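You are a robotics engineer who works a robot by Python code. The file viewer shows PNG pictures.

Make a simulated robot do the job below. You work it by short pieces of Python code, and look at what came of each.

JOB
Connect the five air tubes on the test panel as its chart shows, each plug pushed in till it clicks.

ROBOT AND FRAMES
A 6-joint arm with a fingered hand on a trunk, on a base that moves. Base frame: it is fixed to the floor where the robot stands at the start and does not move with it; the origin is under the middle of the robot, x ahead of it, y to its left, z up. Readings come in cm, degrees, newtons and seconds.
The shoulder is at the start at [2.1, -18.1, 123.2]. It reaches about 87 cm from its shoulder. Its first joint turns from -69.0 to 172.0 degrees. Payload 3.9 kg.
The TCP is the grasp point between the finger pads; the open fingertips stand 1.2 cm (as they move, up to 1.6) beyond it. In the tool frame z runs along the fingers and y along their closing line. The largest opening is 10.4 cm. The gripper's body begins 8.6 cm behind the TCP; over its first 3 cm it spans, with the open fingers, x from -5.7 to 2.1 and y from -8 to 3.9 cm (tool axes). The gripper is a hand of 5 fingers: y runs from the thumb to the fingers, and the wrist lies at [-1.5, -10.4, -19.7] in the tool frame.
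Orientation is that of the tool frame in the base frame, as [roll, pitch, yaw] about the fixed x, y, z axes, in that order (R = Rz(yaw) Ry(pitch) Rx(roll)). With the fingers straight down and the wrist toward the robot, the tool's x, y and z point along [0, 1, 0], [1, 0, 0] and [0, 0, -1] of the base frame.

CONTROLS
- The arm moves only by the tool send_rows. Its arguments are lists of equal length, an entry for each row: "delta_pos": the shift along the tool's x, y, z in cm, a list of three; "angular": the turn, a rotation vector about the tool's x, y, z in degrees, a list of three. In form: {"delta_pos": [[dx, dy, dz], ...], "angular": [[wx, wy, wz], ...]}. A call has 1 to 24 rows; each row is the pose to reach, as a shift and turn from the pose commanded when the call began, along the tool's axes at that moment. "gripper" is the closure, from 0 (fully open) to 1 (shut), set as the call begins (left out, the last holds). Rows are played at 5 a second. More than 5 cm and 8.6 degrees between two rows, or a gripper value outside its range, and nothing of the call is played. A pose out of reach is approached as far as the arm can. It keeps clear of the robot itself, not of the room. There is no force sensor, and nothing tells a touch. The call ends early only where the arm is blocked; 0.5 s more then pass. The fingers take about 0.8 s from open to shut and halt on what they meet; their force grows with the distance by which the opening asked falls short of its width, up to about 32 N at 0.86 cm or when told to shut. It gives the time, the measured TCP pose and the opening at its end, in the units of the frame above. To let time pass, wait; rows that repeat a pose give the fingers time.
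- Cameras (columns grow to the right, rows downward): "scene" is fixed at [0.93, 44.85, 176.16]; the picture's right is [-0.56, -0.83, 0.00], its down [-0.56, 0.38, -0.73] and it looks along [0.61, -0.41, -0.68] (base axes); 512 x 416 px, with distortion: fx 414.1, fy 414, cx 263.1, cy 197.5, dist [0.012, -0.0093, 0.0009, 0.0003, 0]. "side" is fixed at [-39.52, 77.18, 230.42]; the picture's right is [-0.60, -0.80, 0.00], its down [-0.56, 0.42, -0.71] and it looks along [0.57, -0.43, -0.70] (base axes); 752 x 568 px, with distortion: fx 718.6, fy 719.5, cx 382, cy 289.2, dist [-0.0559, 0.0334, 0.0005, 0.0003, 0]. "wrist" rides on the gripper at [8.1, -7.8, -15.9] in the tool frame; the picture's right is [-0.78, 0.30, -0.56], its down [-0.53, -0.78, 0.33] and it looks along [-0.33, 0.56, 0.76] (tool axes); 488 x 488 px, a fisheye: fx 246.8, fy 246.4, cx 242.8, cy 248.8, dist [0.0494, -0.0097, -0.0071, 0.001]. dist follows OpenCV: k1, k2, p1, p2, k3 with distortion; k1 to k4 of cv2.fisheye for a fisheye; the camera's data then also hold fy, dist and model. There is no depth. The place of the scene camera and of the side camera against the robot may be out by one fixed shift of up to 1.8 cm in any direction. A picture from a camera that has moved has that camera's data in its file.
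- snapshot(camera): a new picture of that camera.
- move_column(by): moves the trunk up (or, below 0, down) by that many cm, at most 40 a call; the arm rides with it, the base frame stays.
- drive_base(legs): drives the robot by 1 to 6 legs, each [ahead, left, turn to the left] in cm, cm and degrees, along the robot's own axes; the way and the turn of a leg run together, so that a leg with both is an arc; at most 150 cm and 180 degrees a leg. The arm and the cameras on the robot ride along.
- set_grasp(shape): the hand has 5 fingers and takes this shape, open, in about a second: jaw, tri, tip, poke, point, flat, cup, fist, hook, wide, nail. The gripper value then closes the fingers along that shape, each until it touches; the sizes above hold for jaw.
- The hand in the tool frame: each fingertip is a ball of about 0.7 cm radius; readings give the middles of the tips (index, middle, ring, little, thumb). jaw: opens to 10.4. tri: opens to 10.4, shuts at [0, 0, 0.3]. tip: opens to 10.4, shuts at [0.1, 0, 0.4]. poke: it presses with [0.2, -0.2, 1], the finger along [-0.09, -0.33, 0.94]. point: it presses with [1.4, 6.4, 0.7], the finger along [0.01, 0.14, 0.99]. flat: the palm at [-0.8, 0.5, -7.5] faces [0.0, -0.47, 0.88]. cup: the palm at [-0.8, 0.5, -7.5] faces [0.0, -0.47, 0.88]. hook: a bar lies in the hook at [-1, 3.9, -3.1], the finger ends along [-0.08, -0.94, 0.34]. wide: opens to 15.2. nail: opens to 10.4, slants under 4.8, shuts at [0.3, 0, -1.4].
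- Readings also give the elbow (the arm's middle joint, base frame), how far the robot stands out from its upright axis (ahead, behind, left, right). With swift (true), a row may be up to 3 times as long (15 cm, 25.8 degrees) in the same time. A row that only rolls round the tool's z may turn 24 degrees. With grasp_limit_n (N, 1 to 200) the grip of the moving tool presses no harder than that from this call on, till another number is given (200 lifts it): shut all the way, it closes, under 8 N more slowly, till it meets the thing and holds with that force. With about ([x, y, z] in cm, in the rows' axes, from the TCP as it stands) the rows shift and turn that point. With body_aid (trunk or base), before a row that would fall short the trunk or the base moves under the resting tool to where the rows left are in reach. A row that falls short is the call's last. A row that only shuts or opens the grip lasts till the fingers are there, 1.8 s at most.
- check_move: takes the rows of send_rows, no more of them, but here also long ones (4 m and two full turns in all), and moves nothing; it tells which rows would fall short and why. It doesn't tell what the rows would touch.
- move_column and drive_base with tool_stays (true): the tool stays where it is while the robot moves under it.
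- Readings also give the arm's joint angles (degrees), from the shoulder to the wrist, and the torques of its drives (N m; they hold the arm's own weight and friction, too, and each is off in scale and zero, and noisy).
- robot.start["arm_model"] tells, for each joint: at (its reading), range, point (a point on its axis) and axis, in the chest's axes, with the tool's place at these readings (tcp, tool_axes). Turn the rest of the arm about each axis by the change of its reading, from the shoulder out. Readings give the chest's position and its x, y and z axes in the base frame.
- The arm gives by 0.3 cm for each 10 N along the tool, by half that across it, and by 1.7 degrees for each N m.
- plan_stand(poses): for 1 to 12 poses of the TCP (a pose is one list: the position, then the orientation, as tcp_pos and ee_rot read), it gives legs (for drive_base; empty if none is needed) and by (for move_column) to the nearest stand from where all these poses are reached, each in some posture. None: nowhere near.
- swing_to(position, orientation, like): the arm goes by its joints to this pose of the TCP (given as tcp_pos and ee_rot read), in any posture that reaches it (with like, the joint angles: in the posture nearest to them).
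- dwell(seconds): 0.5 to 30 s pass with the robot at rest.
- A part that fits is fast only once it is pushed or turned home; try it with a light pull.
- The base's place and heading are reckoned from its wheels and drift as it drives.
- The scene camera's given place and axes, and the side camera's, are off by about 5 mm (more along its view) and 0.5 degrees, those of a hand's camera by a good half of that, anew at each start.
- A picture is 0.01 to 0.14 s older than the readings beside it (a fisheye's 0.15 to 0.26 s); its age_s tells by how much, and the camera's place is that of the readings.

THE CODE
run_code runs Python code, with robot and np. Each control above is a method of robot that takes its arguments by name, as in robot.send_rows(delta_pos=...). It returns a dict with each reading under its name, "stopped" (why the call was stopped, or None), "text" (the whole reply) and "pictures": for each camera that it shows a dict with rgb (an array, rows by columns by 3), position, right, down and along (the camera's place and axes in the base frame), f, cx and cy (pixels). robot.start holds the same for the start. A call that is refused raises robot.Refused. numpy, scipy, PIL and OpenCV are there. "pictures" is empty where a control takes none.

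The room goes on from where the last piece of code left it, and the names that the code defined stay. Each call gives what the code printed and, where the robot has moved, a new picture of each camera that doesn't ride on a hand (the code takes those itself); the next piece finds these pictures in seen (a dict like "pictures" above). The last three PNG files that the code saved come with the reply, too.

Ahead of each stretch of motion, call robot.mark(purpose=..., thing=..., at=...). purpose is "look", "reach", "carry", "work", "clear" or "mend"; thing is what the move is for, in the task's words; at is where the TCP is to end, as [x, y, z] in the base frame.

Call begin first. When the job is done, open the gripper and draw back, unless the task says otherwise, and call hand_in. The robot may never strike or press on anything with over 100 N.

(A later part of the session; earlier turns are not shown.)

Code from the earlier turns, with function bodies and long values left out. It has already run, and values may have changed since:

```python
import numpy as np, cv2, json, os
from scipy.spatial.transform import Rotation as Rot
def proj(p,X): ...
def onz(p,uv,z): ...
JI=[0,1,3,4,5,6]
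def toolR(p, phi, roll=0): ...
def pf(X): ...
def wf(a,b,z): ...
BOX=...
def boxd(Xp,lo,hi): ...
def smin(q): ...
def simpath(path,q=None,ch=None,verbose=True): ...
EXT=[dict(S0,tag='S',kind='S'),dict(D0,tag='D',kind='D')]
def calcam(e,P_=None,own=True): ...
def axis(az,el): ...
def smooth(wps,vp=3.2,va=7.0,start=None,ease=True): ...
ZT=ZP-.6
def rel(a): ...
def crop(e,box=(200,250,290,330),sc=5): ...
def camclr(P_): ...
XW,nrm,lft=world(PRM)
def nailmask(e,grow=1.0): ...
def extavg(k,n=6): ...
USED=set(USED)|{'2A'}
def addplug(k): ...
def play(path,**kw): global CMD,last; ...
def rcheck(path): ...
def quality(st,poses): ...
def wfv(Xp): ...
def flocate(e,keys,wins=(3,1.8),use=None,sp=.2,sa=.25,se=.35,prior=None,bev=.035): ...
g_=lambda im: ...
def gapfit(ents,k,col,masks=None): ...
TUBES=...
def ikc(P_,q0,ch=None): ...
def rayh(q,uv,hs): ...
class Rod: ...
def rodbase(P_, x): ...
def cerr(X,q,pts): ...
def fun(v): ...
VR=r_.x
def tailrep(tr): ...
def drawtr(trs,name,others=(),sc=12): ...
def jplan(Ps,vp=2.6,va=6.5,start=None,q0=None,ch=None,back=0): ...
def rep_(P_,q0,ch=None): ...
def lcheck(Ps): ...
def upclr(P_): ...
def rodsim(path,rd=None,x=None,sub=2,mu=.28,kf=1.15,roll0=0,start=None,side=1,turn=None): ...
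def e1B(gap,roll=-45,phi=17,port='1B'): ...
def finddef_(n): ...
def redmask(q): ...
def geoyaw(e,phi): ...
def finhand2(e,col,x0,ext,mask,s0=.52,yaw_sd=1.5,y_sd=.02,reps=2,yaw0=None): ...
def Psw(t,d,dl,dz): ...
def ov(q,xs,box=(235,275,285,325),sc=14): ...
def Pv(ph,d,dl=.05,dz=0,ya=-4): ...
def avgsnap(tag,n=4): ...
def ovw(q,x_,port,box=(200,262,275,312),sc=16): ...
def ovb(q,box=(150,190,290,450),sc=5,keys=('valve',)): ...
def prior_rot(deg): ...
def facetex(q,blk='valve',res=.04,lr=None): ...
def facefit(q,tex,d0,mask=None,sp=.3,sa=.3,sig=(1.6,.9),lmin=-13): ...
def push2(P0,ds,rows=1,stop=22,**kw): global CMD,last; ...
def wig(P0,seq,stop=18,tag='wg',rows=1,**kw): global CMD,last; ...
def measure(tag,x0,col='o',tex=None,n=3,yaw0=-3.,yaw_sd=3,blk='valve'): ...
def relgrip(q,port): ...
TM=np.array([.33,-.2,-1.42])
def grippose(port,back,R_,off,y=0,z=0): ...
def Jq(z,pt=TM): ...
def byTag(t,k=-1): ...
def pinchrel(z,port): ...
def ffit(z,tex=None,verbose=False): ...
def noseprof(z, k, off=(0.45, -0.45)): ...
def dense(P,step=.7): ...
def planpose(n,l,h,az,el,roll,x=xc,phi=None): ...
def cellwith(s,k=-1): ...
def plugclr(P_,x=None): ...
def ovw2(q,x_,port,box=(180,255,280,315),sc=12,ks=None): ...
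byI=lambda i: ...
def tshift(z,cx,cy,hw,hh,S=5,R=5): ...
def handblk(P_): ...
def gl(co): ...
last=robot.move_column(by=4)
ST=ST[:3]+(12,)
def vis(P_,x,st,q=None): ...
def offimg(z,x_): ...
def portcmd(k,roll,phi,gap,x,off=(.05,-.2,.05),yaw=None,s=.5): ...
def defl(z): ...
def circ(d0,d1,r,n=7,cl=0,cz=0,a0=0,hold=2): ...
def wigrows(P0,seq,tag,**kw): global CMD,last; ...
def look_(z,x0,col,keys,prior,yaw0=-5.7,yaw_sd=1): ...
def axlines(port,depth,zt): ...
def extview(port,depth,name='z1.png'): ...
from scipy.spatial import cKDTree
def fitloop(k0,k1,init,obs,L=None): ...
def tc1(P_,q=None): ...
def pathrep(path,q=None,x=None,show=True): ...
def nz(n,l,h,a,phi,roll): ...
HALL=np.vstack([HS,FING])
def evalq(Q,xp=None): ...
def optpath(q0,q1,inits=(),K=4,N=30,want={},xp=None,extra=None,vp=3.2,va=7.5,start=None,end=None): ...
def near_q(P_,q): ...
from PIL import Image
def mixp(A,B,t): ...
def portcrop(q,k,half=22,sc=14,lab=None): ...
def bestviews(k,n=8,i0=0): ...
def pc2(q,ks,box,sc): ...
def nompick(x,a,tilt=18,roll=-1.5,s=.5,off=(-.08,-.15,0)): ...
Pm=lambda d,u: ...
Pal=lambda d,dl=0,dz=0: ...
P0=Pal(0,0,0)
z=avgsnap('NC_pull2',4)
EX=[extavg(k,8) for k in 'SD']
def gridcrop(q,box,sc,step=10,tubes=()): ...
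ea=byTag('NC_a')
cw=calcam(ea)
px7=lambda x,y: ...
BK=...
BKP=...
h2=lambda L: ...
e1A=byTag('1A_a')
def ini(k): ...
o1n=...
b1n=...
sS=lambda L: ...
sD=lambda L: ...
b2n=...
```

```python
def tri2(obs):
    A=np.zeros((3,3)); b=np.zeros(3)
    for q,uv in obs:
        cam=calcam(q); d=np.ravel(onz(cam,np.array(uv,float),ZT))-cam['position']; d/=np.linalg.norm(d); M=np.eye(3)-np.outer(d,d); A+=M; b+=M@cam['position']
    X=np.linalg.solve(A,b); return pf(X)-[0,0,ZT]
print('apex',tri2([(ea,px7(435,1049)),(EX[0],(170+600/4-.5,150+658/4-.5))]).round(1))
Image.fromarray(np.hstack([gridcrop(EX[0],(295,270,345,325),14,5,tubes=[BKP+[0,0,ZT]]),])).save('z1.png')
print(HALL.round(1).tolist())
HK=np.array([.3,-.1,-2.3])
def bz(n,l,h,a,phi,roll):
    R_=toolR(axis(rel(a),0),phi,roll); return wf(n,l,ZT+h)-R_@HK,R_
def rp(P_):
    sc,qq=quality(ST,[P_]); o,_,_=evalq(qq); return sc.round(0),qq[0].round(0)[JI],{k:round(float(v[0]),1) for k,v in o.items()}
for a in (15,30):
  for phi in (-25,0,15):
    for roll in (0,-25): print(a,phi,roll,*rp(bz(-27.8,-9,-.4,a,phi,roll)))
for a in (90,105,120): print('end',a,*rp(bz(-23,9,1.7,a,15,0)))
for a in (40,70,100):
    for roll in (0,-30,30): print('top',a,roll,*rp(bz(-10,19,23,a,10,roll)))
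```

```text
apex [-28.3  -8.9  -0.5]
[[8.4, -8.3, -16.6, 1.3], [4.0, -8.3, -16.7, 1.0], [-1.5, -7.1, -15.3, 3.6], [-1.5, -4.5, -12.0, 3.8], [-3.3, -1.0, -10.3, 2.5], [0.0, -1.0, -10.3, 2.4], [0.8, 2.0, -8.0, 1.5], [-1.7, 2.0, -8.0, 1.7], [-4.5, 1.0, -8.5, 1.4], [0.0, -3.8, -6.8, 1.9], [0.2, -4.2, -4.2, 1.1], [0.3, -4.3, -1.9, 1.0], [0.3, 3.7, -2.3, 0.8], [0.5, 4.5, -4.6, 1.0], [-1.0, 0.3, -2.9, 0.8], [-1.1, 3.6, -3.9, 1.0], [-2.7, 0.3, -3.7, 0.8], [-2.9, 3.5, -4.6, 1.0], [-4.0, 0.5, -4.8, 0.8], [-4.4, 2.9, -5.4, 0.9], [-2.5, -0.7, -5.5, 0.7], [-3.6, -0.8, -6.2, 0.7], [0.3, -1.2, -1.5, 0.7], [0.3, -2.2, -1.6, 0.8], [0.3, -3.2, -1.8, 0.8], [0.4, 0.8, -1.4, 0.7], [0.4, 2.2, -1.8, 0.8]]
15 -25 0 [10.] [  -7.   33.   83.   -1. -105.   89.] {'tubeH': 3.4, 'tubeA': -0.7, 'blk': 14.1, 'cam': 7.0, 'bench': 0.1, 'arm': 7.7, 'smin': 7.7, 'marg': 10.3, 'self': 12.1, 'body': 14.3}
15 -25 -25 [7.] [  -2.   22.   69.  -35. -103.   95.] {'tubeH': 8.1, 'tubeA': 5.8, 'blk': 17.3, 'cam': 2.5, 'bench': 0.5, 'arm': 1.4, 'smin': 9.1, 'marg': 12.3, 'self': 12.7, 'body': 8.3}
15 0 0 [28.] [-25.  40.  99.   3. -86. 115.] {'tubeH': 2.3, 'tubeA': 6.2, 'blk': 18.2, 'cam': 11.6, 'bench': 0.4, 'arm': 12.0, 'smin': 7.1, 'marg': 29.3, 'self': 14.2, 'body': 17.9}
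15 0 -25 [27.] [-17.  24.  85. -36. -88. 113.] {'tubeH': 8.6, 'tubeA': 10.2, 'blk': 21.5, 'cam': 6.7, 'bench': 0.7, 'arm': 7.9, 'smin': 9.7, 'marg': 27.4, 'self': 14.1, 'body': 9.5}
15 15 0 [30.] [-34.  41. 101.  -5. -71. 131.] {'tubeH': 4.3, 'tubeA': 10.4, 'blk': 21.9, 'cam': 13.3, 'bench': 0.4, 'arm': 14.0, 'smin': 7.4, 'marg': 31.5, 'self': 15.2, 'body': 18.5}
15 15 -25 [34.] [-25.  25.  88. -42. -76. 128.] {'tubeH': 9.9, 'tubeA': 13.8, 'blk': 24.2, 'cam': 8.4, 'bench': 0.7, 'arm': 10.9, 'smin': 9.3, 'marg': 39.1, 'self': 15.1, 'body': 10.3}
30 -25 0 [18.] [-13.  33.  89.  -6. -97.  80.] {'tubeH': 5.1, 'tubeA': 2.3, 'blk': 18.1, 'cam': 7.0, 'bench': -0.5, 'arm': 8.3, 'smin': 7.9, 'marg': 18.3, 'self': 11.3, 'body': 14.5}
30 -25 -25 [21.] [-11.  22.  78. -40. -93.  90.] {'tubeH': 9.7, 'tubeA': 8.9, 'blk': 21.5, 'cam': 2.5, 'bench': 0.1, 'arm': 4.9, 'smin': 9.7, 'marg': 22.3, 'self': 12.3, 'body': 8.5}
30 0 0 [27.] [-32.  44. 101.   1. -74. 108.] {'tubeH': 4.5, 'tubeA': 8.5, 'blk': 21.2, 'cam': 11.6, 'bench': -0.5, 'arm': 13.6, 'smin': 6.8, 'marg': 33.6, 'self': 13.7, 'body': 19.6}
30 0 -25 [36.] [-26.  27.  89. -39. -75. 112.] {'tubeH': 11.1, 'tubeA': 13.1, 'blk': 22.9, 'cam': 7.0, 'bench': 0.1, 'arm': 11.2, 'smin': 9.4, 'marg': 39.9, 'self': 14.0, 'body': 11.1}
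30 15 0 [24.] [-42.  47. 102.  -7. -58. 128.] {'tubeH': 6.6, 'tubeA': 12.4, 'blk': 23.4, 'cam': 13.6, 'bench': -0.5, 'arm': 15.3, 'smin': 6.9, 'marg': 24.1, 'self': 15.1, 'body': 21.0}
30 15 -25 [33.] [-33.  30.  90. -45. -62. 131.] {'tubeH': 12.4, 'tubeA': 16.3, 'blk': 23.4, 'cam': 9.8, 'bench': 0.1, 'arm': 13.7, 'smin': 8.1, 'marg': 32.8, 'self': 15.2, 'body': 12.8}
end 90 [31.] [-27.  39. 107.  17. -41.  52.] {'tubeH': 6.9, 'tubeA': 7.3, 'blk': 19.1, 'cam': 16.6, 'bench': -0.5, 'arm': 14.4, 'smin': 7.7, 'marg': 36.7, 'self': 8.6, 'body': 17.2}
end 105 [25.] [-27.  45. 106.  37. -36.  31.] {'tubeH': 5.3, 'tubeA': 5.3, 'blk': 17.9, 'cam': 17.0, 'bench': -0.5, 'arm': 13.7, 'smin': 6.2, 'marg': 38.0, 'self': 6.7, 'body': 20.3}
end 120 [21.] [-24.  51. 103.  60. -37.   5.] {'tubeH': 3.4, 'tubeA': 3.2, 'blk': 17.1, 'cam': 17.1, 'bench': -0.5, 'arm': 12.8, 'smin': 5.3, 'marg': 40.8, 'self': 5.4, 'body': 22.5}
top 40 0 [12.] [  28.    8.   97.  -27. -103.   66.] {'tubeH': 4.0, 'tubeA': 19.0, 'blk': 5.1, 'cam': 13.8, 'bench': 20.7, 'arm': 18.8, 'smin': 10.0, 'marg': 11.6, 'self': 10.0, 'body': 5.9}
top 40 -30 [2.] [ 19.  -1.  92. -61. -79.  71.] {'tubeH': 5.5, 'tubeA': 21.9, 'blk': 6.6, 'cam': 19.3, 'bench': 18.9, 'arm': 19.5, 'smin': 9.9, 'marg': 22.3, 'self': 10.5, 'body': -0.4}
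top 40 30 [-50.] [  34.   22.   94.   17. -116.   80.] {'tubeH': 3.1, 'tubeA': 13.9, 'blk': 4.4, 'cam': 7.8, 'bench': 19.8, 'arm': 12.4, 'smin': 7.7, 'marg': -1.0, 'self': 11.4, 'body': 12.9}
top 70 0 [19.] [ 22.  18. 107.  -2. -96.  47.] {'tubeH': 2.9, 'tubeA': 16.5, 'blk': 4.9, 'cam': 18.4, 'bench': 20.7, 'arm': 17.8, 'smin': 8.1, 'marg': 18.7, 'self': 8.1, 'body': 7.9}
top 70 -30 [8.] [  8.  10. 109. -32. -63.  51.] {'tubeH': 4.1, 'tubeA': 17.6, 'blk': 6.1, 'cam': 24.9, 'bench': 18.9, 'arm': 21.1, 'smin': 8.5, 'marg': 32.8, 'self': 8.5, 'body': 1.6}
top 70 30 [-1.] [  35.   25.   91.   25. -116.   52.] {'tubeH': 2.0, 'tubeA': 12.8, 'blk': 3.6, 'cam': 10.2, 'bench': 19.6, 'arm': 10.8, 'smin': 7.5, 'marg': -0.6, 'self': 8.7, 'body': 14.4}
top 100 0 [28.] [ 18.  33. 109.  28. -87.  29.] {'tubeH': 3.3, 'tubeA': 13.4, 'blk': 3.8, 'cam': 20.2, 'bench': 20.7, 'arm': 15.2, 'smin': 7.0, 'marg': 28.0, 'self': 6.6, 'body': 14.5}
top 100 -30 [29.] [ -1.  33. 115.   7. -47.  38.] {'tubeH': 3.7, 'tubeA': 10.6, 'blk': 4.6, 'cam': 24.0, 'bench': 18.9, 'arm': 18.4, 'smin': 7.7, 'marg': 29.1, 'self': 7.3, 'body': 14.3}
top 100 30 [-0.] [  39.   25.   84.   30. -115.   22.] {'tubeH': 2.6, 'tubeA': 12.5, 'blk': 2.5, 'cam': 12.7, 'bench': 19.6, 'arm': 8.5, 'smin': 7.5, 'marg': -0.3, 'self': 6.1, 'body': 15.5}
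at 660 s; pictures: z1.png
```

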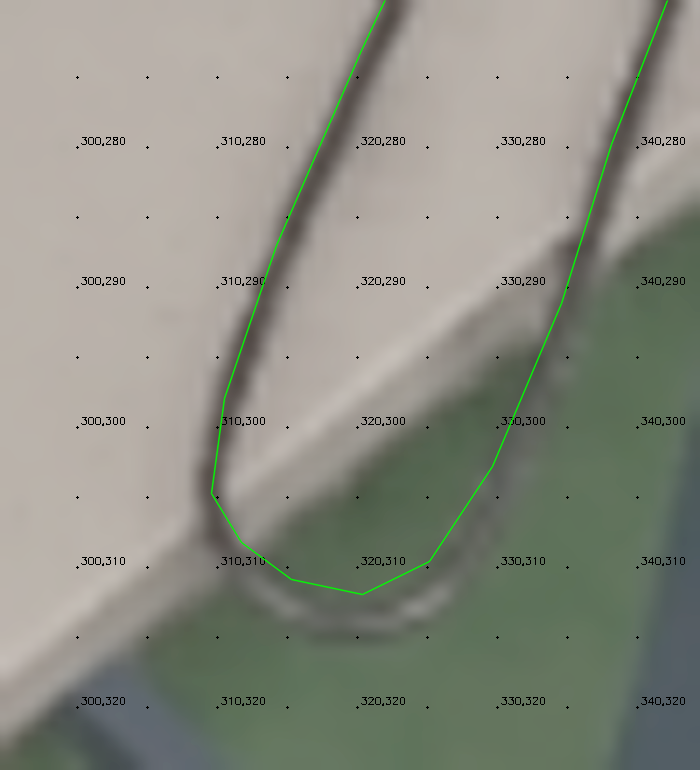

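```python
print(finddef_('selfd'))
def hangsim(pts,mu=.3,step=.8):
    rd=Rod(k=np.exp(VR[0])*1.15,mp=np.exp(VR[1]),turn=0,L=19.6,N=10,mu=mu); rd.kk[0]=.5
    a=np.radians(-64); R_=np.array([[np.cos(a),-np.sin(a),0],[np.sin(a),np.cos(a),0],[0,0,1]]); p=np.array(pts[0],float); rd.solve(p,R_,it=60); rd.prev=rd.X.copy(); tr=[np.vstack([p,rd.X])]
    for q in pts[1:]:
        q=np.array(q,float); n=max(1,int(np.ceil(np.linalg.norm(q-p)/step)))
        for t in np.arange(1,n+1)/n:
            X=rd.move(p+(q-p)*t,R_,it=14); R_=R_@Rot.from_rotvec(rd.th[0]).as_matrix(); rd.th[0]=0
        p=q; tr.append(np.vstack([p,X]))
    return np.array(tr)
def spl(W,n):
    W=np.array(W,float); s=np.r_[0,np.cumsum(np.linalg.norm(np.diff(W[:,:3],axis=0),axis=1))]; from scipy.interpolate import PchipInterpolator
    return PchipInterpolator(s,W)(np.linspace(0,s[-1],n))
W=[(-28,-9,0),(-28,-7,3),(-26,2,8),(-21,12,15),(-13,18.5,21.5),(-9,20,23),(-9.5,19.5,21.5),(-15,16.5,17),(-22,11.5,9),(-26.5,8,1.8)]
for mu in (.25,.6):
    tr=hangsim(spl(W,30),mu); TT=cKDTree(np.vstack(list(TUBES.values()))-[0,0,ZT])
    for X in tr[::2].tolist()+[tr[-1].tolist()]:
        X=np.array(X); d=X[-1]-X[-2]; e_=X[-2]-X[0]; print(X[0].round(0),'plug',X[-2].round(1),'az %.0f el %.0f'%(np.degrees(np.arctan2(d[1],d[0])),np.degrees(np.arcsin(d[2]/2.1))),'trail %.0f'%np.degrees(np.arctan2(e_[1],e_[0])),'loops %.1f'%TT.query(X)[0].min())
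    print()
```

```text
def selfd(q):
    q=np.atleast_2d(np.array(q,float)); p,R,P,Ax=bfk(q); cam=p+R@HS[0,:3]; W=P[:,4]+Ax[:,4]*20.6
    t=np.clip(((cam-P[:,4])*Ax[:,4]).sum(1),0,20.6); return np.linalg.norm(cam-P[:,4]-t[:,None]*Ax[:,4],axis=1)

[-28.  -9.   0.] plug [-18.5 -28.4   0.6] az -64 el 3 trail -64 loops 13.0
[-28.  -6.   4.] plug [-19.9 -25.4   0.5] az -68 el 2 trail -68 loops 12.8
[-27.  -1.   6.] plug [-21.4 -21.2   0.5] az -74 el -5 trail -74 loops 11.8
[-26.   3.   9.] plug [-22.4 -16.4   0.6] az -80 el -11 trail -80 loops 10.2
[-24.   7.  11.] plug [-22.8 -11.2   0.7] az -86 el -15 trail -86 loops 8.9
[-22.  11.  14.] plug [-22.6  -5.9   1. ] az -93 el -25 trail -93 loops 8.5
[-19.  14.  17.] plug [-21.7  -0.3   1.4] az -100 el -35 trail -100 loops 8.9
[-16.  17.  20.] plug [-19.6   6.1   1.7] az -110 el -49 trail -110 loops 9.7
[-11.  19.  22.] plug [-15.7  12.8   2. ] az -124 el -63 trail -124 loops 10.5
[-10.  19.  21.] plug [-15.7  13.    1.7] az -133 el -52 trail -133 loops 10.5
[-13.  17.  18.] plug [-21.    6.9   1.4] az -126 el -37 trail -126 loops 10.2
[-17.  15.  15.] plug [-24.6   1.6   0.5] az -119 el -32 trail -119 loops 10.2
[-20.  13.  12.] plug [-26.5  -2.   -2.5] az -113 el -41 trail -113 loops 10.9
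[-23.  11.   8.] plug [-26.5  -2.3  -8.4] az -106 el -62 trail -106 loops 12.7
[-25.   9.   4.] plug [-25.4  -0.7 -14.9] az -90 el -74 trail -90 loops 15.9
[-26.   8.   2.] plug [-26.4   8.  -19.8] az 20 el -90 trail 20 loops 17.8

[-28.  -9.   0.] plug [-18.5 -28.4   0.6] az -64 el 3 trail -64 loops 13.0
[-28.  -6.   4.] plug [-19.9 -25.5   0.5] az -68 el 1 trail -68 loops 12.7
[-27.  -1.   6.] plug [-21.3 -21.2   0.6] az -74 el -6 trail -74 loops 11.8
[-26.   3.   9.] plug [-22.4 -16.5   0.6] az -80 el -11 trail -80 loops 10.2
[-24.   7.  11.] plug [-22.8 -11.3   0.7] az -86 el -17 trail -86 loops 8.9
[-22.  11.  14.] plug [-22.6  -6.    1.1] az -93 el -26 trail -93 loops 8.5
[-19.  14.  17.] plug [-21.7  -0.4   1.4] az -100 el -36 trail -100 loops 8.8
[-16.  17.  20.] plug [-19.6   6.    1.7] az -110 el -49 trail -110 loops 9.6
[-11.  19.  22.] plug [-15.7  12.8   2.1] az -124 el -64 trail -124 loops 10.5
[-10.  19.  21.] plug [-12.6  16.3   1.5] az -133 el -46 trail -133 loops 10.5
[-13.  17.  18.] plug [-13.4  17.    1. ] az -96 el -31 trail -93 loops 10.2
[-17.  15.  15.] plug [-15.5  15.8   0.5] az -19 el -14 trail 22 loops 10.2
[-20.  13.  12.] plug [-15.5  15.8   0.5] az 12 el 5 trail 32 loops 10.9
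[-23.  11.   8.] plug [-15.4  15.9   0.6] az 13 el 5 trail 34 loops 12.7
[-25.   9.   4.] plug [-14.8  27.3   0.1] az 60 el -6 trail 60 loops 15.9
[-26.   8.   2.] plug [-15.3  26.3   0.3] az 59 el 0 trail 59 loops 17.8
at 660 s; pictures: none, as the robot has not moved
```

```python
PIN=(P0[0]+1.45*nrm-.12*lft,P0[1]); w1=(PIN[0]-2.2*PIN[1][:,2]-1.6*nrm,PIN[1])
pth=smooth([w1],1.3,7,start=PIN,ease=False)+[w1]*3; print([tc1(p) for p in pth],[camclr(p) for p in pth])
robot.mark(purpose='clear',thing='blue plug in port NEST CLOSE',at=[float(v) for v in w1[0]])
play([PIN,PIN]); play([PIN],gripper=.76,grasp_limit_n=200); play(pth); addplug('NC')
e=avgsnap('NC_after',5); flocate(e,['nest','valve','rail'],prior=[0,-.1,-.15,0,0,0],sp=.3,wins=(4,2.5,1.8))
print({k:noseprof(e,k) for k in ('NC','NO','RO','1A','1B')}); ims=gapfit([e],'NC','b',{e['tag']:nailmask(e)}); gapfit([e],'NO','o'); gapfit([e],'RO','o'); gapfit([e],'1A','b'); gapfit([e],'1B','o')
Image.fromarray(np.hstack([portcrop(e,'NC'),portcrop(e,'NO'),portcrop(e,'RO')])).save('z1.png'); Image.fromarray(e['rgb']).resize((976,976),Image.LANCZOS).save('w.png'); print(e['tips'])
```

```text
[(0.8, 'b2', 25), (1.0, 'b2', 25), (1.6, 'b2', 25), (1.6, 'b2', 25), (1.6, 'b2', 25), (1.6, 'b2', 25)] [('panel', np.float64(3.24)), ('panel', np.float64(4.08)), ('panel', np.float64(4.92)), ('panel', np.float64(4.92)), ('panel', np.float64(4.92)), ('panel', np.float64(4.92))]
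t 660.6 stop None tcp [ 64.57  17.41 110.92] err(n,l,z) [-0.31  0.05  0.19] rot err [-0.15  0.    0.3 ] gap 0.2 tips [0.28, 0.83, -1.13] [0.17, -1.18, -1.48]
   q [28.8, 56.8, 0.0, 79.9, 61.3, -93.1, 131.4] tq [11.63, 13.93, 0.91, 4.12, -1.1, 0.64, 0.18]
t 661.9 stop None tcp [ 64.85  17.41 110.77] err(n,l,z) [-0.03  0.02  0.04] rot err [-0.24  0.03  0.08] gap 2.6 tips [0.16, 2.07, -1.29] [0.17, -2.11, -1.45]
   q [29.1, 56.5, 0.0, 79.6, 61.0, -93.2, 131.3] tq [11.14, 13.65, 0.58, 4.47, -0.62, 0.3, 0.09]
t 663.2 stop None tcp [ 62.52  15.57 111.94] err(n,l,z) [-0.01  0.03  0.02] rot err [-0.24  0.03  0.08] gap 2.53 tips [0.16, 2.07, -1.29] [0.17, -2.11, -1.45]
   q [17.6, 68.2, 0.0, 87.1, 73.7, -86.0, 136.7] tq [10.05, 15.26, 1.15, 2.71, -0.8, 0.17, 0.04]
flocate n 138 corr [-0.03 -0.2  -0.09  0.12  0.12  0.12] hand-cmd [-0.11 -0.13 -0.04] sd [0.03 0.03 0.05]
{'NC': [0.12, 0.08, 0.06], 'NO': [-0.02, 0.02, 0.0], 'RO': [0.04, 0.0, -0.06], '1A': [0.14, 0.12, 0.1], '1B': [0.06, 0.04, 0.0]}
NC gap 0.07 l 0.01 z -0.01 az 0.2 el 0.6 rms 0.90
NO gap 0.06 l -0.02 z -0.03 az 1.6 el 4.2 rms 1.31
RO gap 0.05 l 0.01 z -0.01 az -0.6 el 2.9 rms 2.32
1A gap 0.12 l 0.02 z -0.01 az -1.2 el -0.5 rms 0.74
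1B gap 0.12 l 0.01 z -0.00 az -5.6 el -0.2 rms 0.84
[[ 0.16  2.07 -1.29]
 [-0.89 -0.4  -4.68]
 [-2.44 -0.78 -5.56]
 [-3.65 -0.82 -6.23]
 [ 0.17 -2.11 -1.45]]
at 663 s; pictures: scene, side, z1.png, w.png
```

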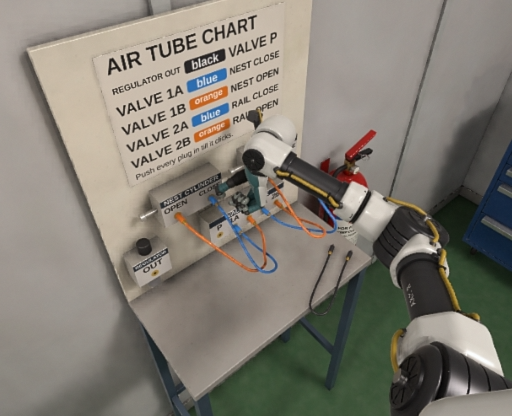

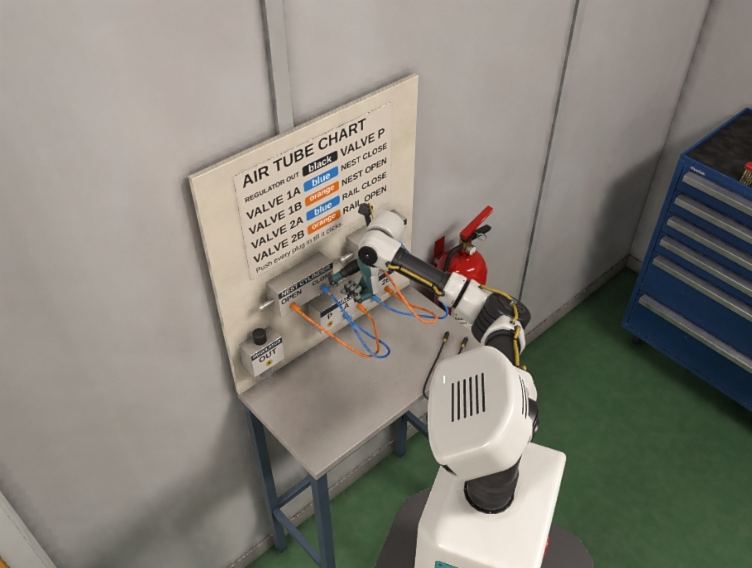

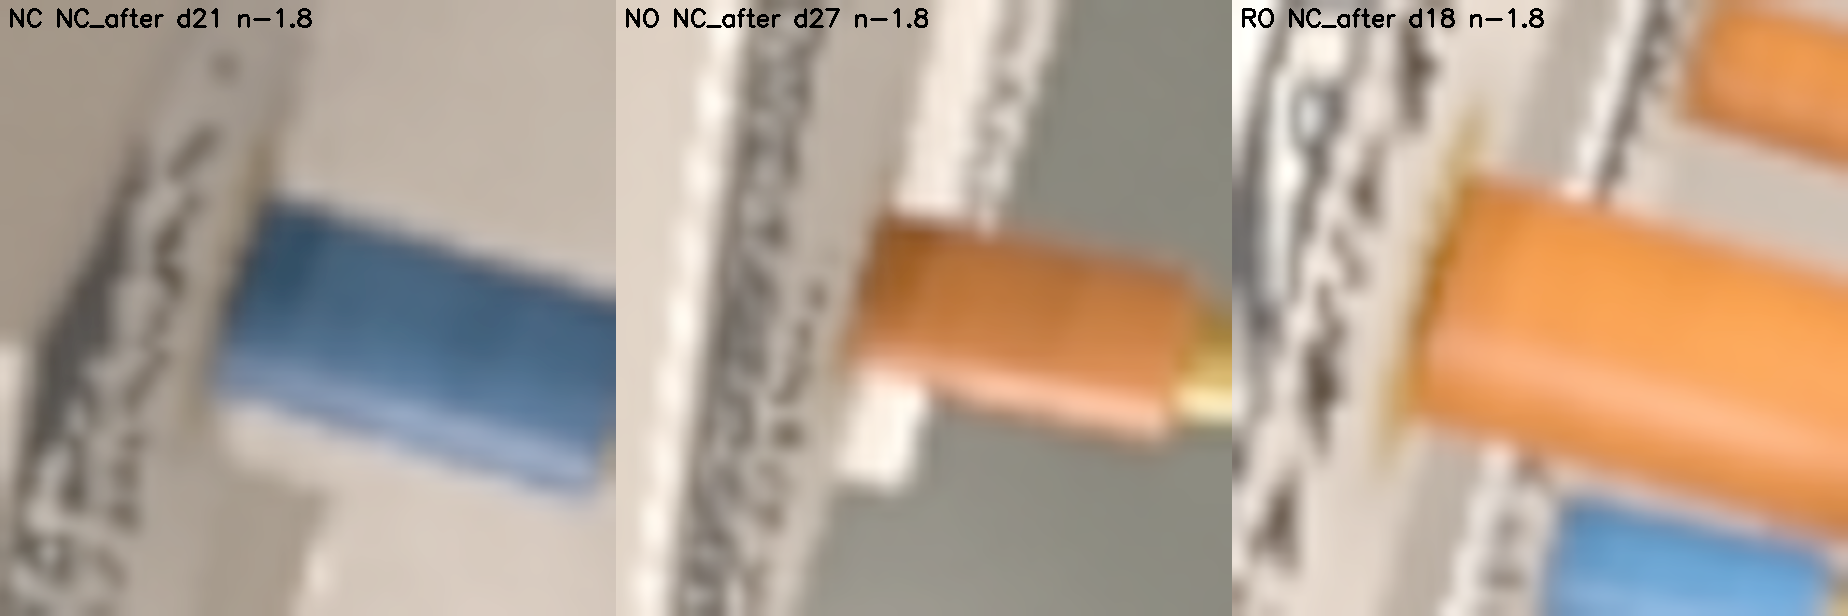

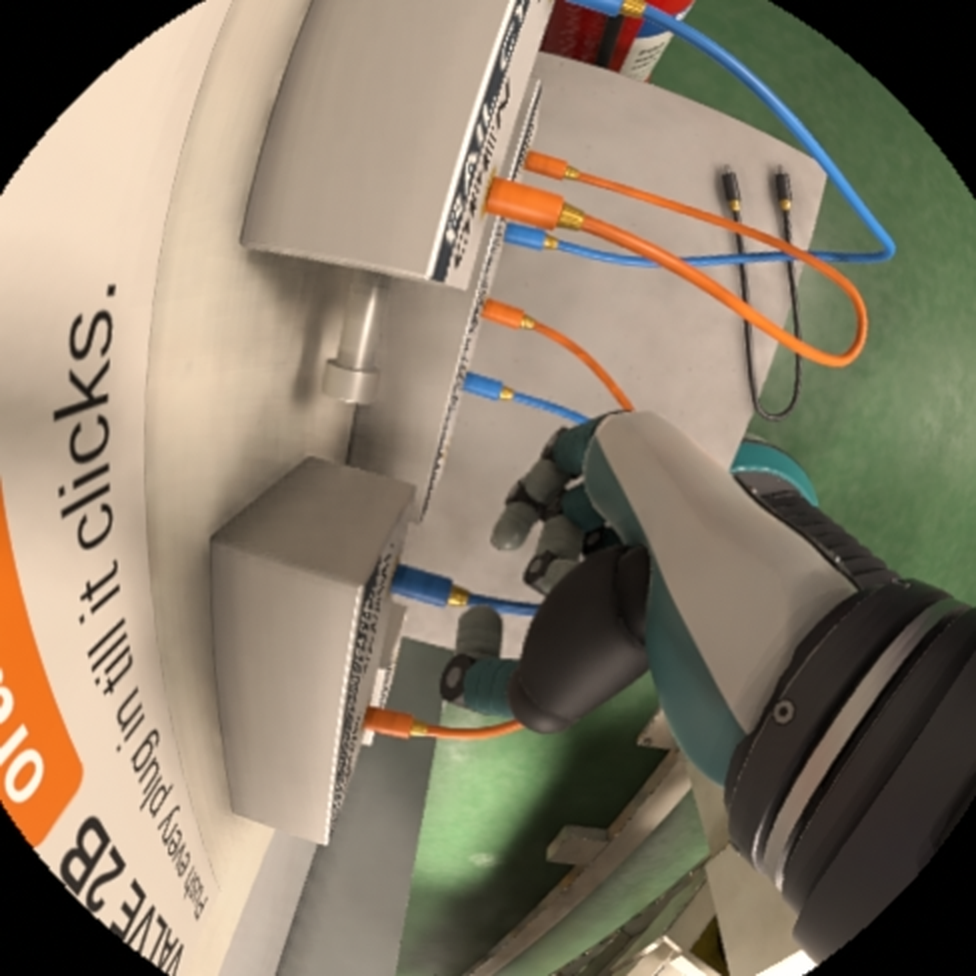

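```python
print('apex',tri2([(ea,px7(435,1049)),(EX[0],(319.8,314.0))]).round(2))
AP=np.array([-28.2,-8.9,-.4])
def tp(X,pt,a,phi,roll):
    R_=toolR(axis(rel(a),0),phi,roll); return wf(X[0],X[1],ZT+X[2])-R_@np.array(pt,float)-(-.1*nrm-.15*lft),R_
GA=(18,-8,-25)
G=tp(AP,(.3,-.9,-2.7),*GA); Gpre=tp(AP,(.3,.2,1.2),*GA); print(*rp(G)); print(*rp(Gpre))
sc,qq=quality(ST,[Gpre]); q0=np.array(last['joint angles'])
m1=bz(-14,-3,30,5,20,35); m2=bz(-29,-6,17,12,10,0); qm1,_=ikc(m1,q0); qm2,_=ikc(m2,qm1)
body=optpath(q0,qq[0],inits=[[qm1,qm2]],end=Gpre,vp=3.6,va=8,want={'tubeH':3,'tubeA':2.5})
path=body+[Gpre]*3; rows,qn=pathrep(path)
```

```text
apex [-28.37  -8.93  -0.55]
[24.] [-15.  24.  83. -35. -91. 106.] {'tubeH': 9.0, 'tubeA': 8.9, 'blk': 20.5, 'cam': 5.6, 'bench': 0.6, 'arm': 6.7, 'smin': 9.7, 'marg': 24.4, 'self': 13.6, 'body': 9.7}
[18.] [-15.  23.  90. -37. -97. 102.] {'tubeH': 7.9, 'tubeA': 9.5, 'blk': 21.8, 'cam': 8.6, 'bench': 2.1, 'arm': 8.3, 'smin': 9.8, 'marg': 18.3, 'self': 13.3, 'body': 8.9}
cost 25.1 {'tubeH': 1.4, 'tubeA': 8.8, 'blk': 0.9, 'cam': 5.0, 'bench': 2.1, 'arm': 8.3, 'smin': 3.5, 'marg': 6.7, 'self': 13.3, 'body': 8.9}
q_end [-16.  24.  91. -36. -97. 102.] err 0.00 armclr 8.6 handclr 2.3 smin 3.6 maxstep 11 margin 7
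[-3.9 -0.1 27.3] [-8.8  3.3 55.6] smin 3.6 (1.3, 'b2', 25) (2.5, 'plugNC') cam 4.9 self 15
[-4.8  1.5 28.6] [-7.3  1.2 55.7] smin 3.6 (1.5, 'b2', 26) (2.3, 'plugNC') cam 4.9 self 16
[-6.3  3.9 30.2] [-4.9 -1.5 55.4] smin 3.8 (1.8, 'b2', 12) (3.4, 'plugNC') cam 5.2 self 16
[-8.1  6.3 30.7] [-2.6 -3.6 54.2] smin 3.9 (2.5, 'b2', 12) (5.5, 'plugNC') cam 5.9 self 16
[-10.    8.7  29.9] [-0.9 -5.  52.5] smin 4.0 (2.7, 'b2', 13) (7.5, 'panel') cam 7.1 self 16
[-11.8  10.7  28.1] [ 0.3 -5.5 50.7] smin 4.1 (2.4, 'b2', 13) (8.7, 'plugNO') cam 8.5 self 16
[-13.6  12.3  25.8] [ 1.3 -5.3 48.8] smin 4.1 (2.5, 'o2', 12) (10.2, 'plugNO') cam 10.2 self 16
[-15.3  13.3  23.1] [ 2.4 -4.6 46.6] smin 4.0 (2.7, 'o2', 13) (11.2, 'nest') cam 10.6 self 16
[-17.   13.7  20.3] [ 3.7 -3.5 43.7] smin 4.0 (2.7, 'o2', 13) (11.4, 'nest') cam 10.9 self 16
[-18.5  13.4  17.5] [ 5.3 -2.1 39.7] smin 4.0 (2.8, 'o2', 13) (12.3, 'nest') cam 11.7 self 16
[-20.   12.2  14.8] [ 7.1 -0.9 34.4] smin 4.0 (2.5, 'b2', 6) (12.4, 'plugNO') cam 11.8 self 16
[-21.3  10.6  12.5] [ 9.1 -0.5 28.3] smin 4.2 (2.4, 'b2', 6) (13.0, 'plugNO') cam 12.6 self 15
[-22.6   8.6  10.6] [11.1 -1.2 21.6] smin 4.6 (2.7, 'b2', 6) (13.8, 'plugNO') cam 13.4 self 15
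[-23.6   6.4   8.9] [12.8 -2.9 14.9] smin 5.1 (3.1, 'b2', 6) (14.6, 'plugNO') cam 14.2 self 15
[-24.6   4.1   7.5] [13.9 -5.6  8.1] smin 5.8 (3.7, 'b2', 6) (15.4, 'plugNO') cam 14.9 self 14
[-25.4   1.8   6.2] [14.3 -8.7  1.4] smin 6.6 (4.5, 'b2', 6) (16.1, 'plugNO') cam 15.5 self 14
[-26.1  -0.6   5. ] [ 14.1 -12.   -5.3] smin 7.4 (5.2, 'b2', 5) (17.0, 'plugNO') cam 16.4 self 14
[-26.7  -2.9   3.8] [ 13.4 -15.5 -11.9] smin 8.3 (5.5, 'o2', 0) (18.4, 'plugNO') cam 15.0 self 13
[-27.4  -5.2   2.7] [ 12.7 -19.  -18.7] smin 9.1 (5.9, 'o2', 0) (20.2, 'plugNO') cam 12.1 self 13
[-27.9  -6.8   2. ] [ 12.  -21.6 -23.6] smin 9.5 (7.0, 'o2', 0) (21.7, 'plug1A') cam 9.9 self 13
[-28.1  -7.4   1.8] [ 11.7 -22.5 -25.4] smin 9.7 (7.4, 'o2', 0) (21.8, 'plug1A') cam 9.1 self 13
[-28.1  -7.4   1.8] [ 11.7 -22.5 -25.4] smin 9.7 (7.4, 'o2', 0) (21.8, 'plug1A') cam 9.1 self 13
[-28.1  -7.4   1.8] [ 11.7 -22.5 -25.4] smin 9.7 (7.4, 'o2', 0) (21.8, 'plug1A') cam 9.1 self 13
[-28.1  -7.4   1.8] [ 11.7 -22.5 -25.4] smin 9.7 (7.4, 'o2', 0) (21.8, 'plug1A') cam 9.1 self 13
at 663 s; pictures: none, as the robot has not moved
```

```python
def plen(path): g=np.array([p[0]+p[1]@TM for p in path]); return np.linalg.norm(np.diff(g,axis=0),axis=1).sum()
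best=[(plen(path),path)]
for ms in ([bz(-12,2,31,10,30,30),bz(-27,-1,20,15,30,-5)],[bz(-14,3,30,20,35,25),bz(-28,-2,16,25,25,-10)]):
    qs=[]; q_=q0
    for m in ms: q_,er=ikc(m,q_); qs.append(q_); print(q_.round(0),round(er,2),smin(q_[None]).round(1))
    ex=lambda tt,g,Rw: .6*np.maximum(0,g[:,1]-5)
    b=optpath(q0,qq[0],inits=[qs],end=Gpre,vp=3.6,va=8,want={'tubeH':2.6,'tubeA':2.5,'smin':3.7},extra=ex); best.append((plen(b),b+[Gpre]*3)); print(len(b),plen(b))
best.sort(key=lambda t:t[0]); print([b[0] for b in best]); rows,qn=pathrep(best[0][1])
```

```text
[  4.  71.   0. 122.  57. -96. 151.] 7.05 [1.4]
[ -38.   50.    0.  138.  -10. -104.  140.] 3.82 [1.4]
cost 36.1 {'tubeH': 1.5, 'tubeA': 5.3, 'blk': 1.1, 'cam': 4.0, 'bench': 2.1, 'arm': 8.3, 'smin': 3.4, 'marg': 6.1, 'self': 12.9, 'body': 8.9}
24 53.57782498834341
[  0.  67.   0. 131.  54. -98. 147.] 12.11 [1.4]
[-52.  65.   0. 132. -12. -91. 152.] 1.18 [0.1]
cost 188.0 {'tubeH': -0.6, 'tubeA': 9.3, 'blk': 1.0, 'cam': 5.1, 'bench': 2.1, 'arm': 8.3, 'smin': 3.2, 'marg': 5.7, 'self': 13.3, 'body': 8.9}
24 57.426863316942786
[np.float64(53.57782498834341), np.float64(56.65686358828224), np.float64(57.426863316942786)]
q_end [-16.  24.  91. -36. -97. 102.] err 0.00 armclr 8.6 handclr 2.7 smin 3.2 maxstep 14 margin 6
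[-4.  -0.4 27. ] [-8.1  2.8 56.1] smin 3.6 (1.5, 'b2', 25) (2.7, 'plugNC') cam 4.8 self 15
[-5.3  0.2 27.6] [-4.4 -0.5 58.2] smin 3.5 (1.7, 'b2', 25) (3.4, 'plugNC') cam 4.4 self 15
[-7.1  1.1 28.5] [ 1.1 -4.5 61.4] smin 3.5 (2.2, 'b2', 26) (4.2, 'plugNC') cam 4.0 self 15
[-9.1  2.  29.4] [ 7.2 -7.7 65. ] smin 3.5 (2.4, 'b2', 26) (4.5, 'panel') cam 4.0 self 15
[-11.4   2.9  29.8] [ 13.7 -10.5  68.5] smin 3.5 (2.2, 'b2', 12) (4.9, 'panel') cam 4.3 self 15
[-14.1   3.7  29.5] [ 20.3 -13.5  71.3] smin 3.5 (2.2, 'b2', 12) (5.8, 'panel') cam 5.1 self 14
[-16.9   4.5  28.3] [ 26.  -16.7  73.1] smin 3.5 (2.2, 'b2', 12) (7.1, 'panel') cam 6.4 self 14
[-19.6   5.1  26.3] [ 30.5 -20.2  73.4] smin 3.4 (2.3, 'b2', 12) (6.0, 'nest') cam 5.7 self 14
[-22.1   5.5  24.1] [ 34.2 -23.3  72.6] smin 3.4 (2.4, 'b2', 13) (6.1, 'nest') cam 5.4 self 14
[-24.5   5.8  21.7] [ 37.3 -26.2  70.5] smin 3.3 (2.7, 'b2', 13) (6.4, 'plugNC') cam 6.1 self 14
[-26.5   5.9  19. ] [ 39.9 -28.3  66.7] smin 3.3 (2.3, 'b2', 6) (6.8, 'plugNC') cam 6.2 self 14
[-28.1   5.8  16.3] [ 41.8 -29.3  61.5] smin 3.3 (2.2, 'b2', 0) (8.5, 'plugNC') cam 8.1 self 14
[-29.1   5.6  13.6] [ 42.6 -29.2  55. ] smin 3.2 (2.2, 'b2', 5) (10.1, 'plugNO') cam 9.4 self 14
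[-29.4   5.2  11.2] [ 42.3 -28.   47.6] smin 3.3 (2.4, 'b2', 5) (11.4, 'plugNO') cam 10.7 self 14
[-29.3   4.6   9. ] [ 41.  -26.4  39.8] smin 3.4 (2.9, 'b2', 5) (12.8, 'plugNO') cam 12.1 self 14
[-29.    3.6   7.2] [ 38.8 -24.9  31.8] smin 3.6 (3.6, 'b2', 5) (14.1, 'plugNO') cam 13.6 self 14
[-28.8   2.3   5.7] [ 35.7 -24.   23.6] smin 4.1 (4.3, 'b2', 5) (15.5, 'plugNO') cam 15.0 self 13
[-28.8   0.8   4.6] [ 32.  -23.6  15.4] smin 4.8 (5.1, 'b2', 5) (16.9, 'plugNO') cam 16.4 self 13
[-28.8  -0.9   3.7] [ 27.8 -23.8   7.2] smin 5.6 (5.3, 'o2', 0) (18.2, 'plugNO') cam 16.4 self 13
[-28.9  -2.6   3.1] [ 23.3 -23.9  -1. ] smin 6.6 (5.5, 'o2', 0) (19.3, 'plugNO') cam 14.7 self 13
[-28.8  -4.2   2.6] [ 18.9 -23.8  -9.1] smin 7.7 (5.8, 'o2', 0) (20.2, 'plugNO') cam 13.0 self 13
[-28.5  -5.8   2.2] [ 15.1 -23.4 -17.2] smin 8.8 (6.4, 'o2', 0) (21.2, 'plugNO') cam 11.1 self 13
[-28.2  -7.    1.9] [ 12.6 -22.8 -23.3] smin 9.5 (7.1, 'o2', 0) (21.8, 'plug1A') cam 9.7 self 13
[-28.1  -7.4   1.8] [ 11.7 -22.5 -25.4] smin 9.7 (7.4, 'o2', 0) (21.8, 'plug1A') cam 9.1 self 13
[-28.1  -7.4   1.8] [ 11.7 -22.5 -25.4] smin 9.7 (7.4, 'o2', 0) (21.8, 'plug1A') cam 9.1 self 13
[-28.1  -7.4   1.8] [ 11.7 -22.5 -25.4] smin 9.7 (7.4, 'o2', 0) (21.8, 'plug1A') cam 9.1 self 13
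[-28.1  -7.4   1.8] [ 11.7 -22.5 -25.4] smin 9.7 (7.4, 'o2', 0) (21.8, 'plug1A') cam 9.1 self 13
at 663 s; pictures: none, as the robot has not moved
```

```python
t=rcheck(path); assert 'every row' in t
robot.mark(purpose='reach',thing='black tube, by its bend',at=list(map(float,G[0])))
play(path,gripper=.74)
e=avgsnap('bk_pre',3); EX=[extavg(k,4) for k in 'SD']
try: flocate(e,['valve'],sp=.2)
except Exception as ex: print('floc',ex)
im=cv2.resize(e['rgb'],(976,976),interpolation=cv2.INTER_CUBIC); cam=calcam(e)
for X in (BKP,np.array([AP,AP+[0,0,.01]])): cv2.polylines(im,[((proj(cam,wfv(X+[0,0,ZT]))+.25)*2).astype(np.int32)],False,(0,255,0),1,cv2.LINE_AA)
cv2.circle(im,tuple(((proj(cam,wfv(AP[None]+[0,0,ZT]))[0]+.25)*2).astype(int).tolist()),4,(255,0,255),-1)
Image.fromarray(im).save('w.png')
```

```text
check: every row is in reach | fingertips at the last pose, as now bent (base frame): [[39.5, 3.2, 88.7], [37.4, 6.3, 90.9], [35.8, 6.4, 91.7], [34.7, 6.3, 92.4], [37.9, 6.7, 87.1]]
t 668.9 stop None tcp [38.67  4.11 86.78] err(n,l,z) [ 0.04 -0.19  0.05] rot err [-0.03 -0.17  0.12] gap 2.7 tips [0.19, 2.13, -1.28] [0.17, -2.11, -1.45]
   q [-16.1, 23.8, 0.0, 91.7, -35.9, -97.2, 102.3] tq [3.13, 7.21, 0.94, 5.18, -1.38, -0.46, 0.08]
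flocate n 0 corr [0. 0. 0. 0. 0. 0.] hand-cmd [ 0.04 -0.19  0.05] sd [0.2 0.2 0.2]
at 669 s; pictures: scene, side, w.png
```

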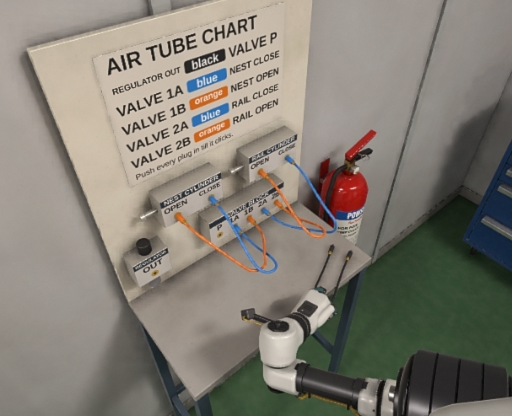

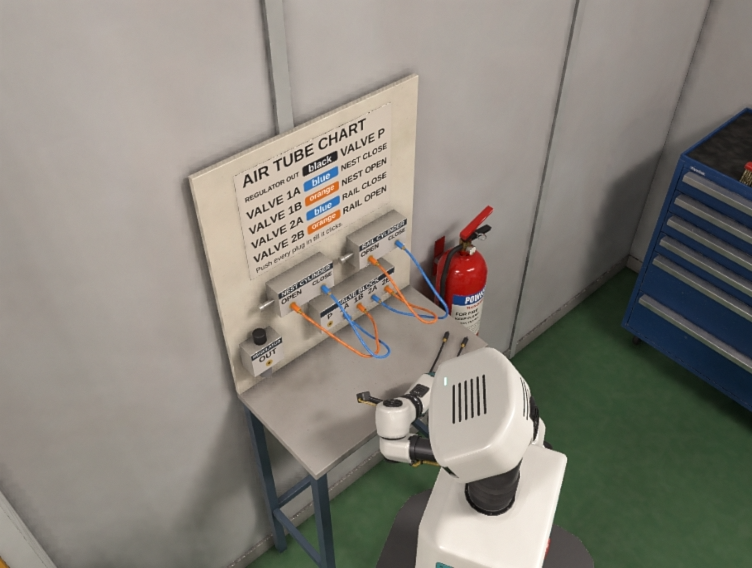

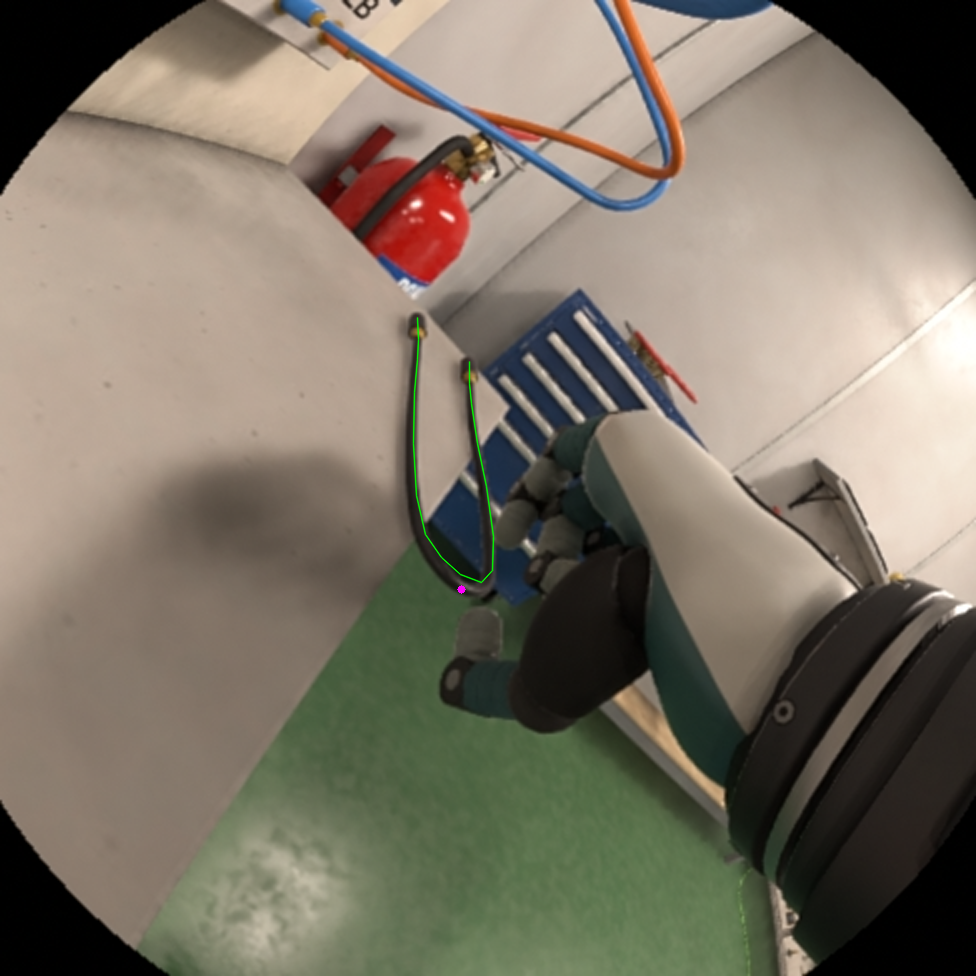

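```python
obs2=[(x/2-.25,y/2-.25) for x,y in [(418,345),(413,400),(411,460),(414,510),(422,545),(440,572),(460,588),(480,595),(490,585),(489,550),(486,500),(478,450),(471,400)]]
O2=spl(np.c_[obs2,np.zeros(len(obs2))],200)[:,:2]; B3=[]
for i,u in enumerate(BK):
    hs=np.arange(-2,1,.05); Xs=np.array([np.ravel(onz(cw,np.array(px7(*u)),ZT+h)) for h in hs]); d=np.linalg.norm(proj(cam,Xs)[:,None]-O2[None],axis=2).min(1)+.4*np.abs(hs-(-.5 if 7<=i<=11 else .26)); j=d.argmin(); B3.append(pf(Xs[j])-[0,0,ZT])
B3=np.array(B3); print(B3[3:15].round(1).tolist()); B3s=spl(B3,150)
OPEN=np.array([[.17,-2.11,-1.45,.7],[.2,-3.1,-1.7,.8],[.25,-4.1,-1.9,.85],[.3,-5,-2.2,1],[.19,2.13,-1.28,.7],[.3,3.5,-1.8,.8],[.3,4.9,-2.4,.85],[-1,.3,-2.9,.8],[-1.1,2,-3.4,.85],[-1.1,3.6,-3.9,1],[-2.7,.3,-3.7,.8],[-2.9,3.5,-4.6,1]])
AP=np.array([-28.2,-8.9,-.5]); G=tp(AP,(.3,-.8,-2.65),*GA); Gm=tp(AP,(.3,-.1,-1.4),*GA); hoff=-.1*nrm-.2*lft
for P_ in (Gpre,mixp(Gpre,Gm,.5),Gm,mixp(Gm,G,.5),G):
    X=pf(P_[0]+hoff+OPEN[:,:3]@P_[1].T); print((np.linalg.norm((X-[0,0,ZT])[:,None]-B3s[None],axis=2).min(1)-OPEN[:,3]-.26).round(1),'bench',(boxd(X,*BOX['table'])-OPEN[:,3]).min().round(1))
T_=(wfv(B3s+[0,0,ZT])-G[0]-hoff)@G[1]; print(T_[50:100:4].round(1).tolist())
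```

```text
[[-20.5, -18.0, -0.2], [-22.7, -13.5, -0.2], [-24.5, -10.3, -0.3], [-25.7, -8.7, -0.2], [-26.7, -8.4, -0.1], [-27.9, -8.6, -0.1], [-28.9, -9.4, -0.1], [-29.4, -10.8, -0.4], [-28.9, -13.1, -0.7], [-27.0, -16.6, -0.1], [-25.0, -19.9, 0.1], [-23.0, -24.0, 0.2]]
[2.1 2.9 3.7 4.5 2.  3.3 4.6 2.8 3.7 4.7 4.2 5.6] bench 2.8
[1.2 2.1 3.  3.8 1.3 2.6 3.8 1.6 2.5 3.7 3.  4.6] bench 2.0
[0.9 1.8 2.7 3.5 1.  1.8 2.7 0.3 1.5 2.8 1.9 3.5] bench 1.4
[ 0.9  1.5  2.4  3.1  0.9  1.6  2.1 -0.1  1.3  2.5  1.4  3.2] bench 1.0
[ 1.1  1.5  2.3  2.9  0.8  1.2  1.6 -0.4  1.   2.2  1.   2.9] bench 0.8
[[4.4, 4.5, -1.1], [4.1, 3.3, -1.5], [3.7, 2.1, -2.0], [3.3, 0.9, -2.5], [2.7, -0.1, -3.0], [1.6, -0.7, -3.2], [0.3, -0.8, -3.1], [-0.8, -0.3, -2.6], [-1.3, 0.6, -1.8], [-1.4, 1.7, -1.1], [-1.4, 2.9, -0.5], [-1.1, 4.1, -0.1], [-0.8, 5.4, 0.2]]
at 669 s; pictures: none, as the robot has not moved
```

```python
AP=np.array([-28.1,-8.9,-.17]); G=tp(AP,(.3,-.8,-2.65),*GA); Gm=tp(AP,(.3,-.1,-1.4),*GA)
print(((wfv(B3s+[0,0,ZT])-G[0]-hoff)@G[1])[70:90:4].round(1).tolist())
pth=smooth([Gm,G],1.2,6,ease=False)+[G]; simpath(pth)
play(pth); play([G]*4,gripper=1.0,grasp_limit_n=8)
e=avgsnap('bk_cage',3); print(e['tips'][[0,4]])
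Image.fromarray(g_(crop(e,(190,220,300,330),9))).save('z1.png')
```

```text
[[1.6, -0.9, -2.9], [0.3, -1.0, -2.8], [-0.8, -0.4, -2.3], [-1.4, 0.5, -1.5], [-1.5, 1.6, -0.8]]
q_end [-15.  25.  84. -34. -91. 106.] err 0.00 armclr 7.0 handclr 1.0 smin 9.6 maxstep 3 margin 20
t 670.1 stop None tcp [39.42  1.44 83.84] err(n,l,z) [ 0.13 -0.36 -0.08] rot err [-0.03 -0.17  0.12] gap 2.7 tips [0.19, 2.13, -1.28] [0.17, -2.11, -1.45]
   q [-15.8, 25.3, 0.0, 84.3, -34.0, -91.2, 106.3] tq [3.11, 8.3, 0.84, 5.18, -1.29, -0.54, 0.14]
t 672.4 stop None tcp [39.39  1.48 83.86] err(n,l,z) [ 0.11 -0.32 -0.06] rot err [-0.06 -0.07  0.12] gap 0.0 tips [0.39, 0.51, -1.31] [0.25, -0.59, -1.39]
   q [-15.8, 25.2, 0.0, 84.3, -34.1, -91.3, 106.3] tq [2.64, 8.24, 0.92, 4.97, -1.3, -0.52, 0.14]
[[ 0.39  0.51 -1.31]
 [ 0.25 -0.59 -1.39]]
at 672 s; pictures: scene, side, z1.png
```

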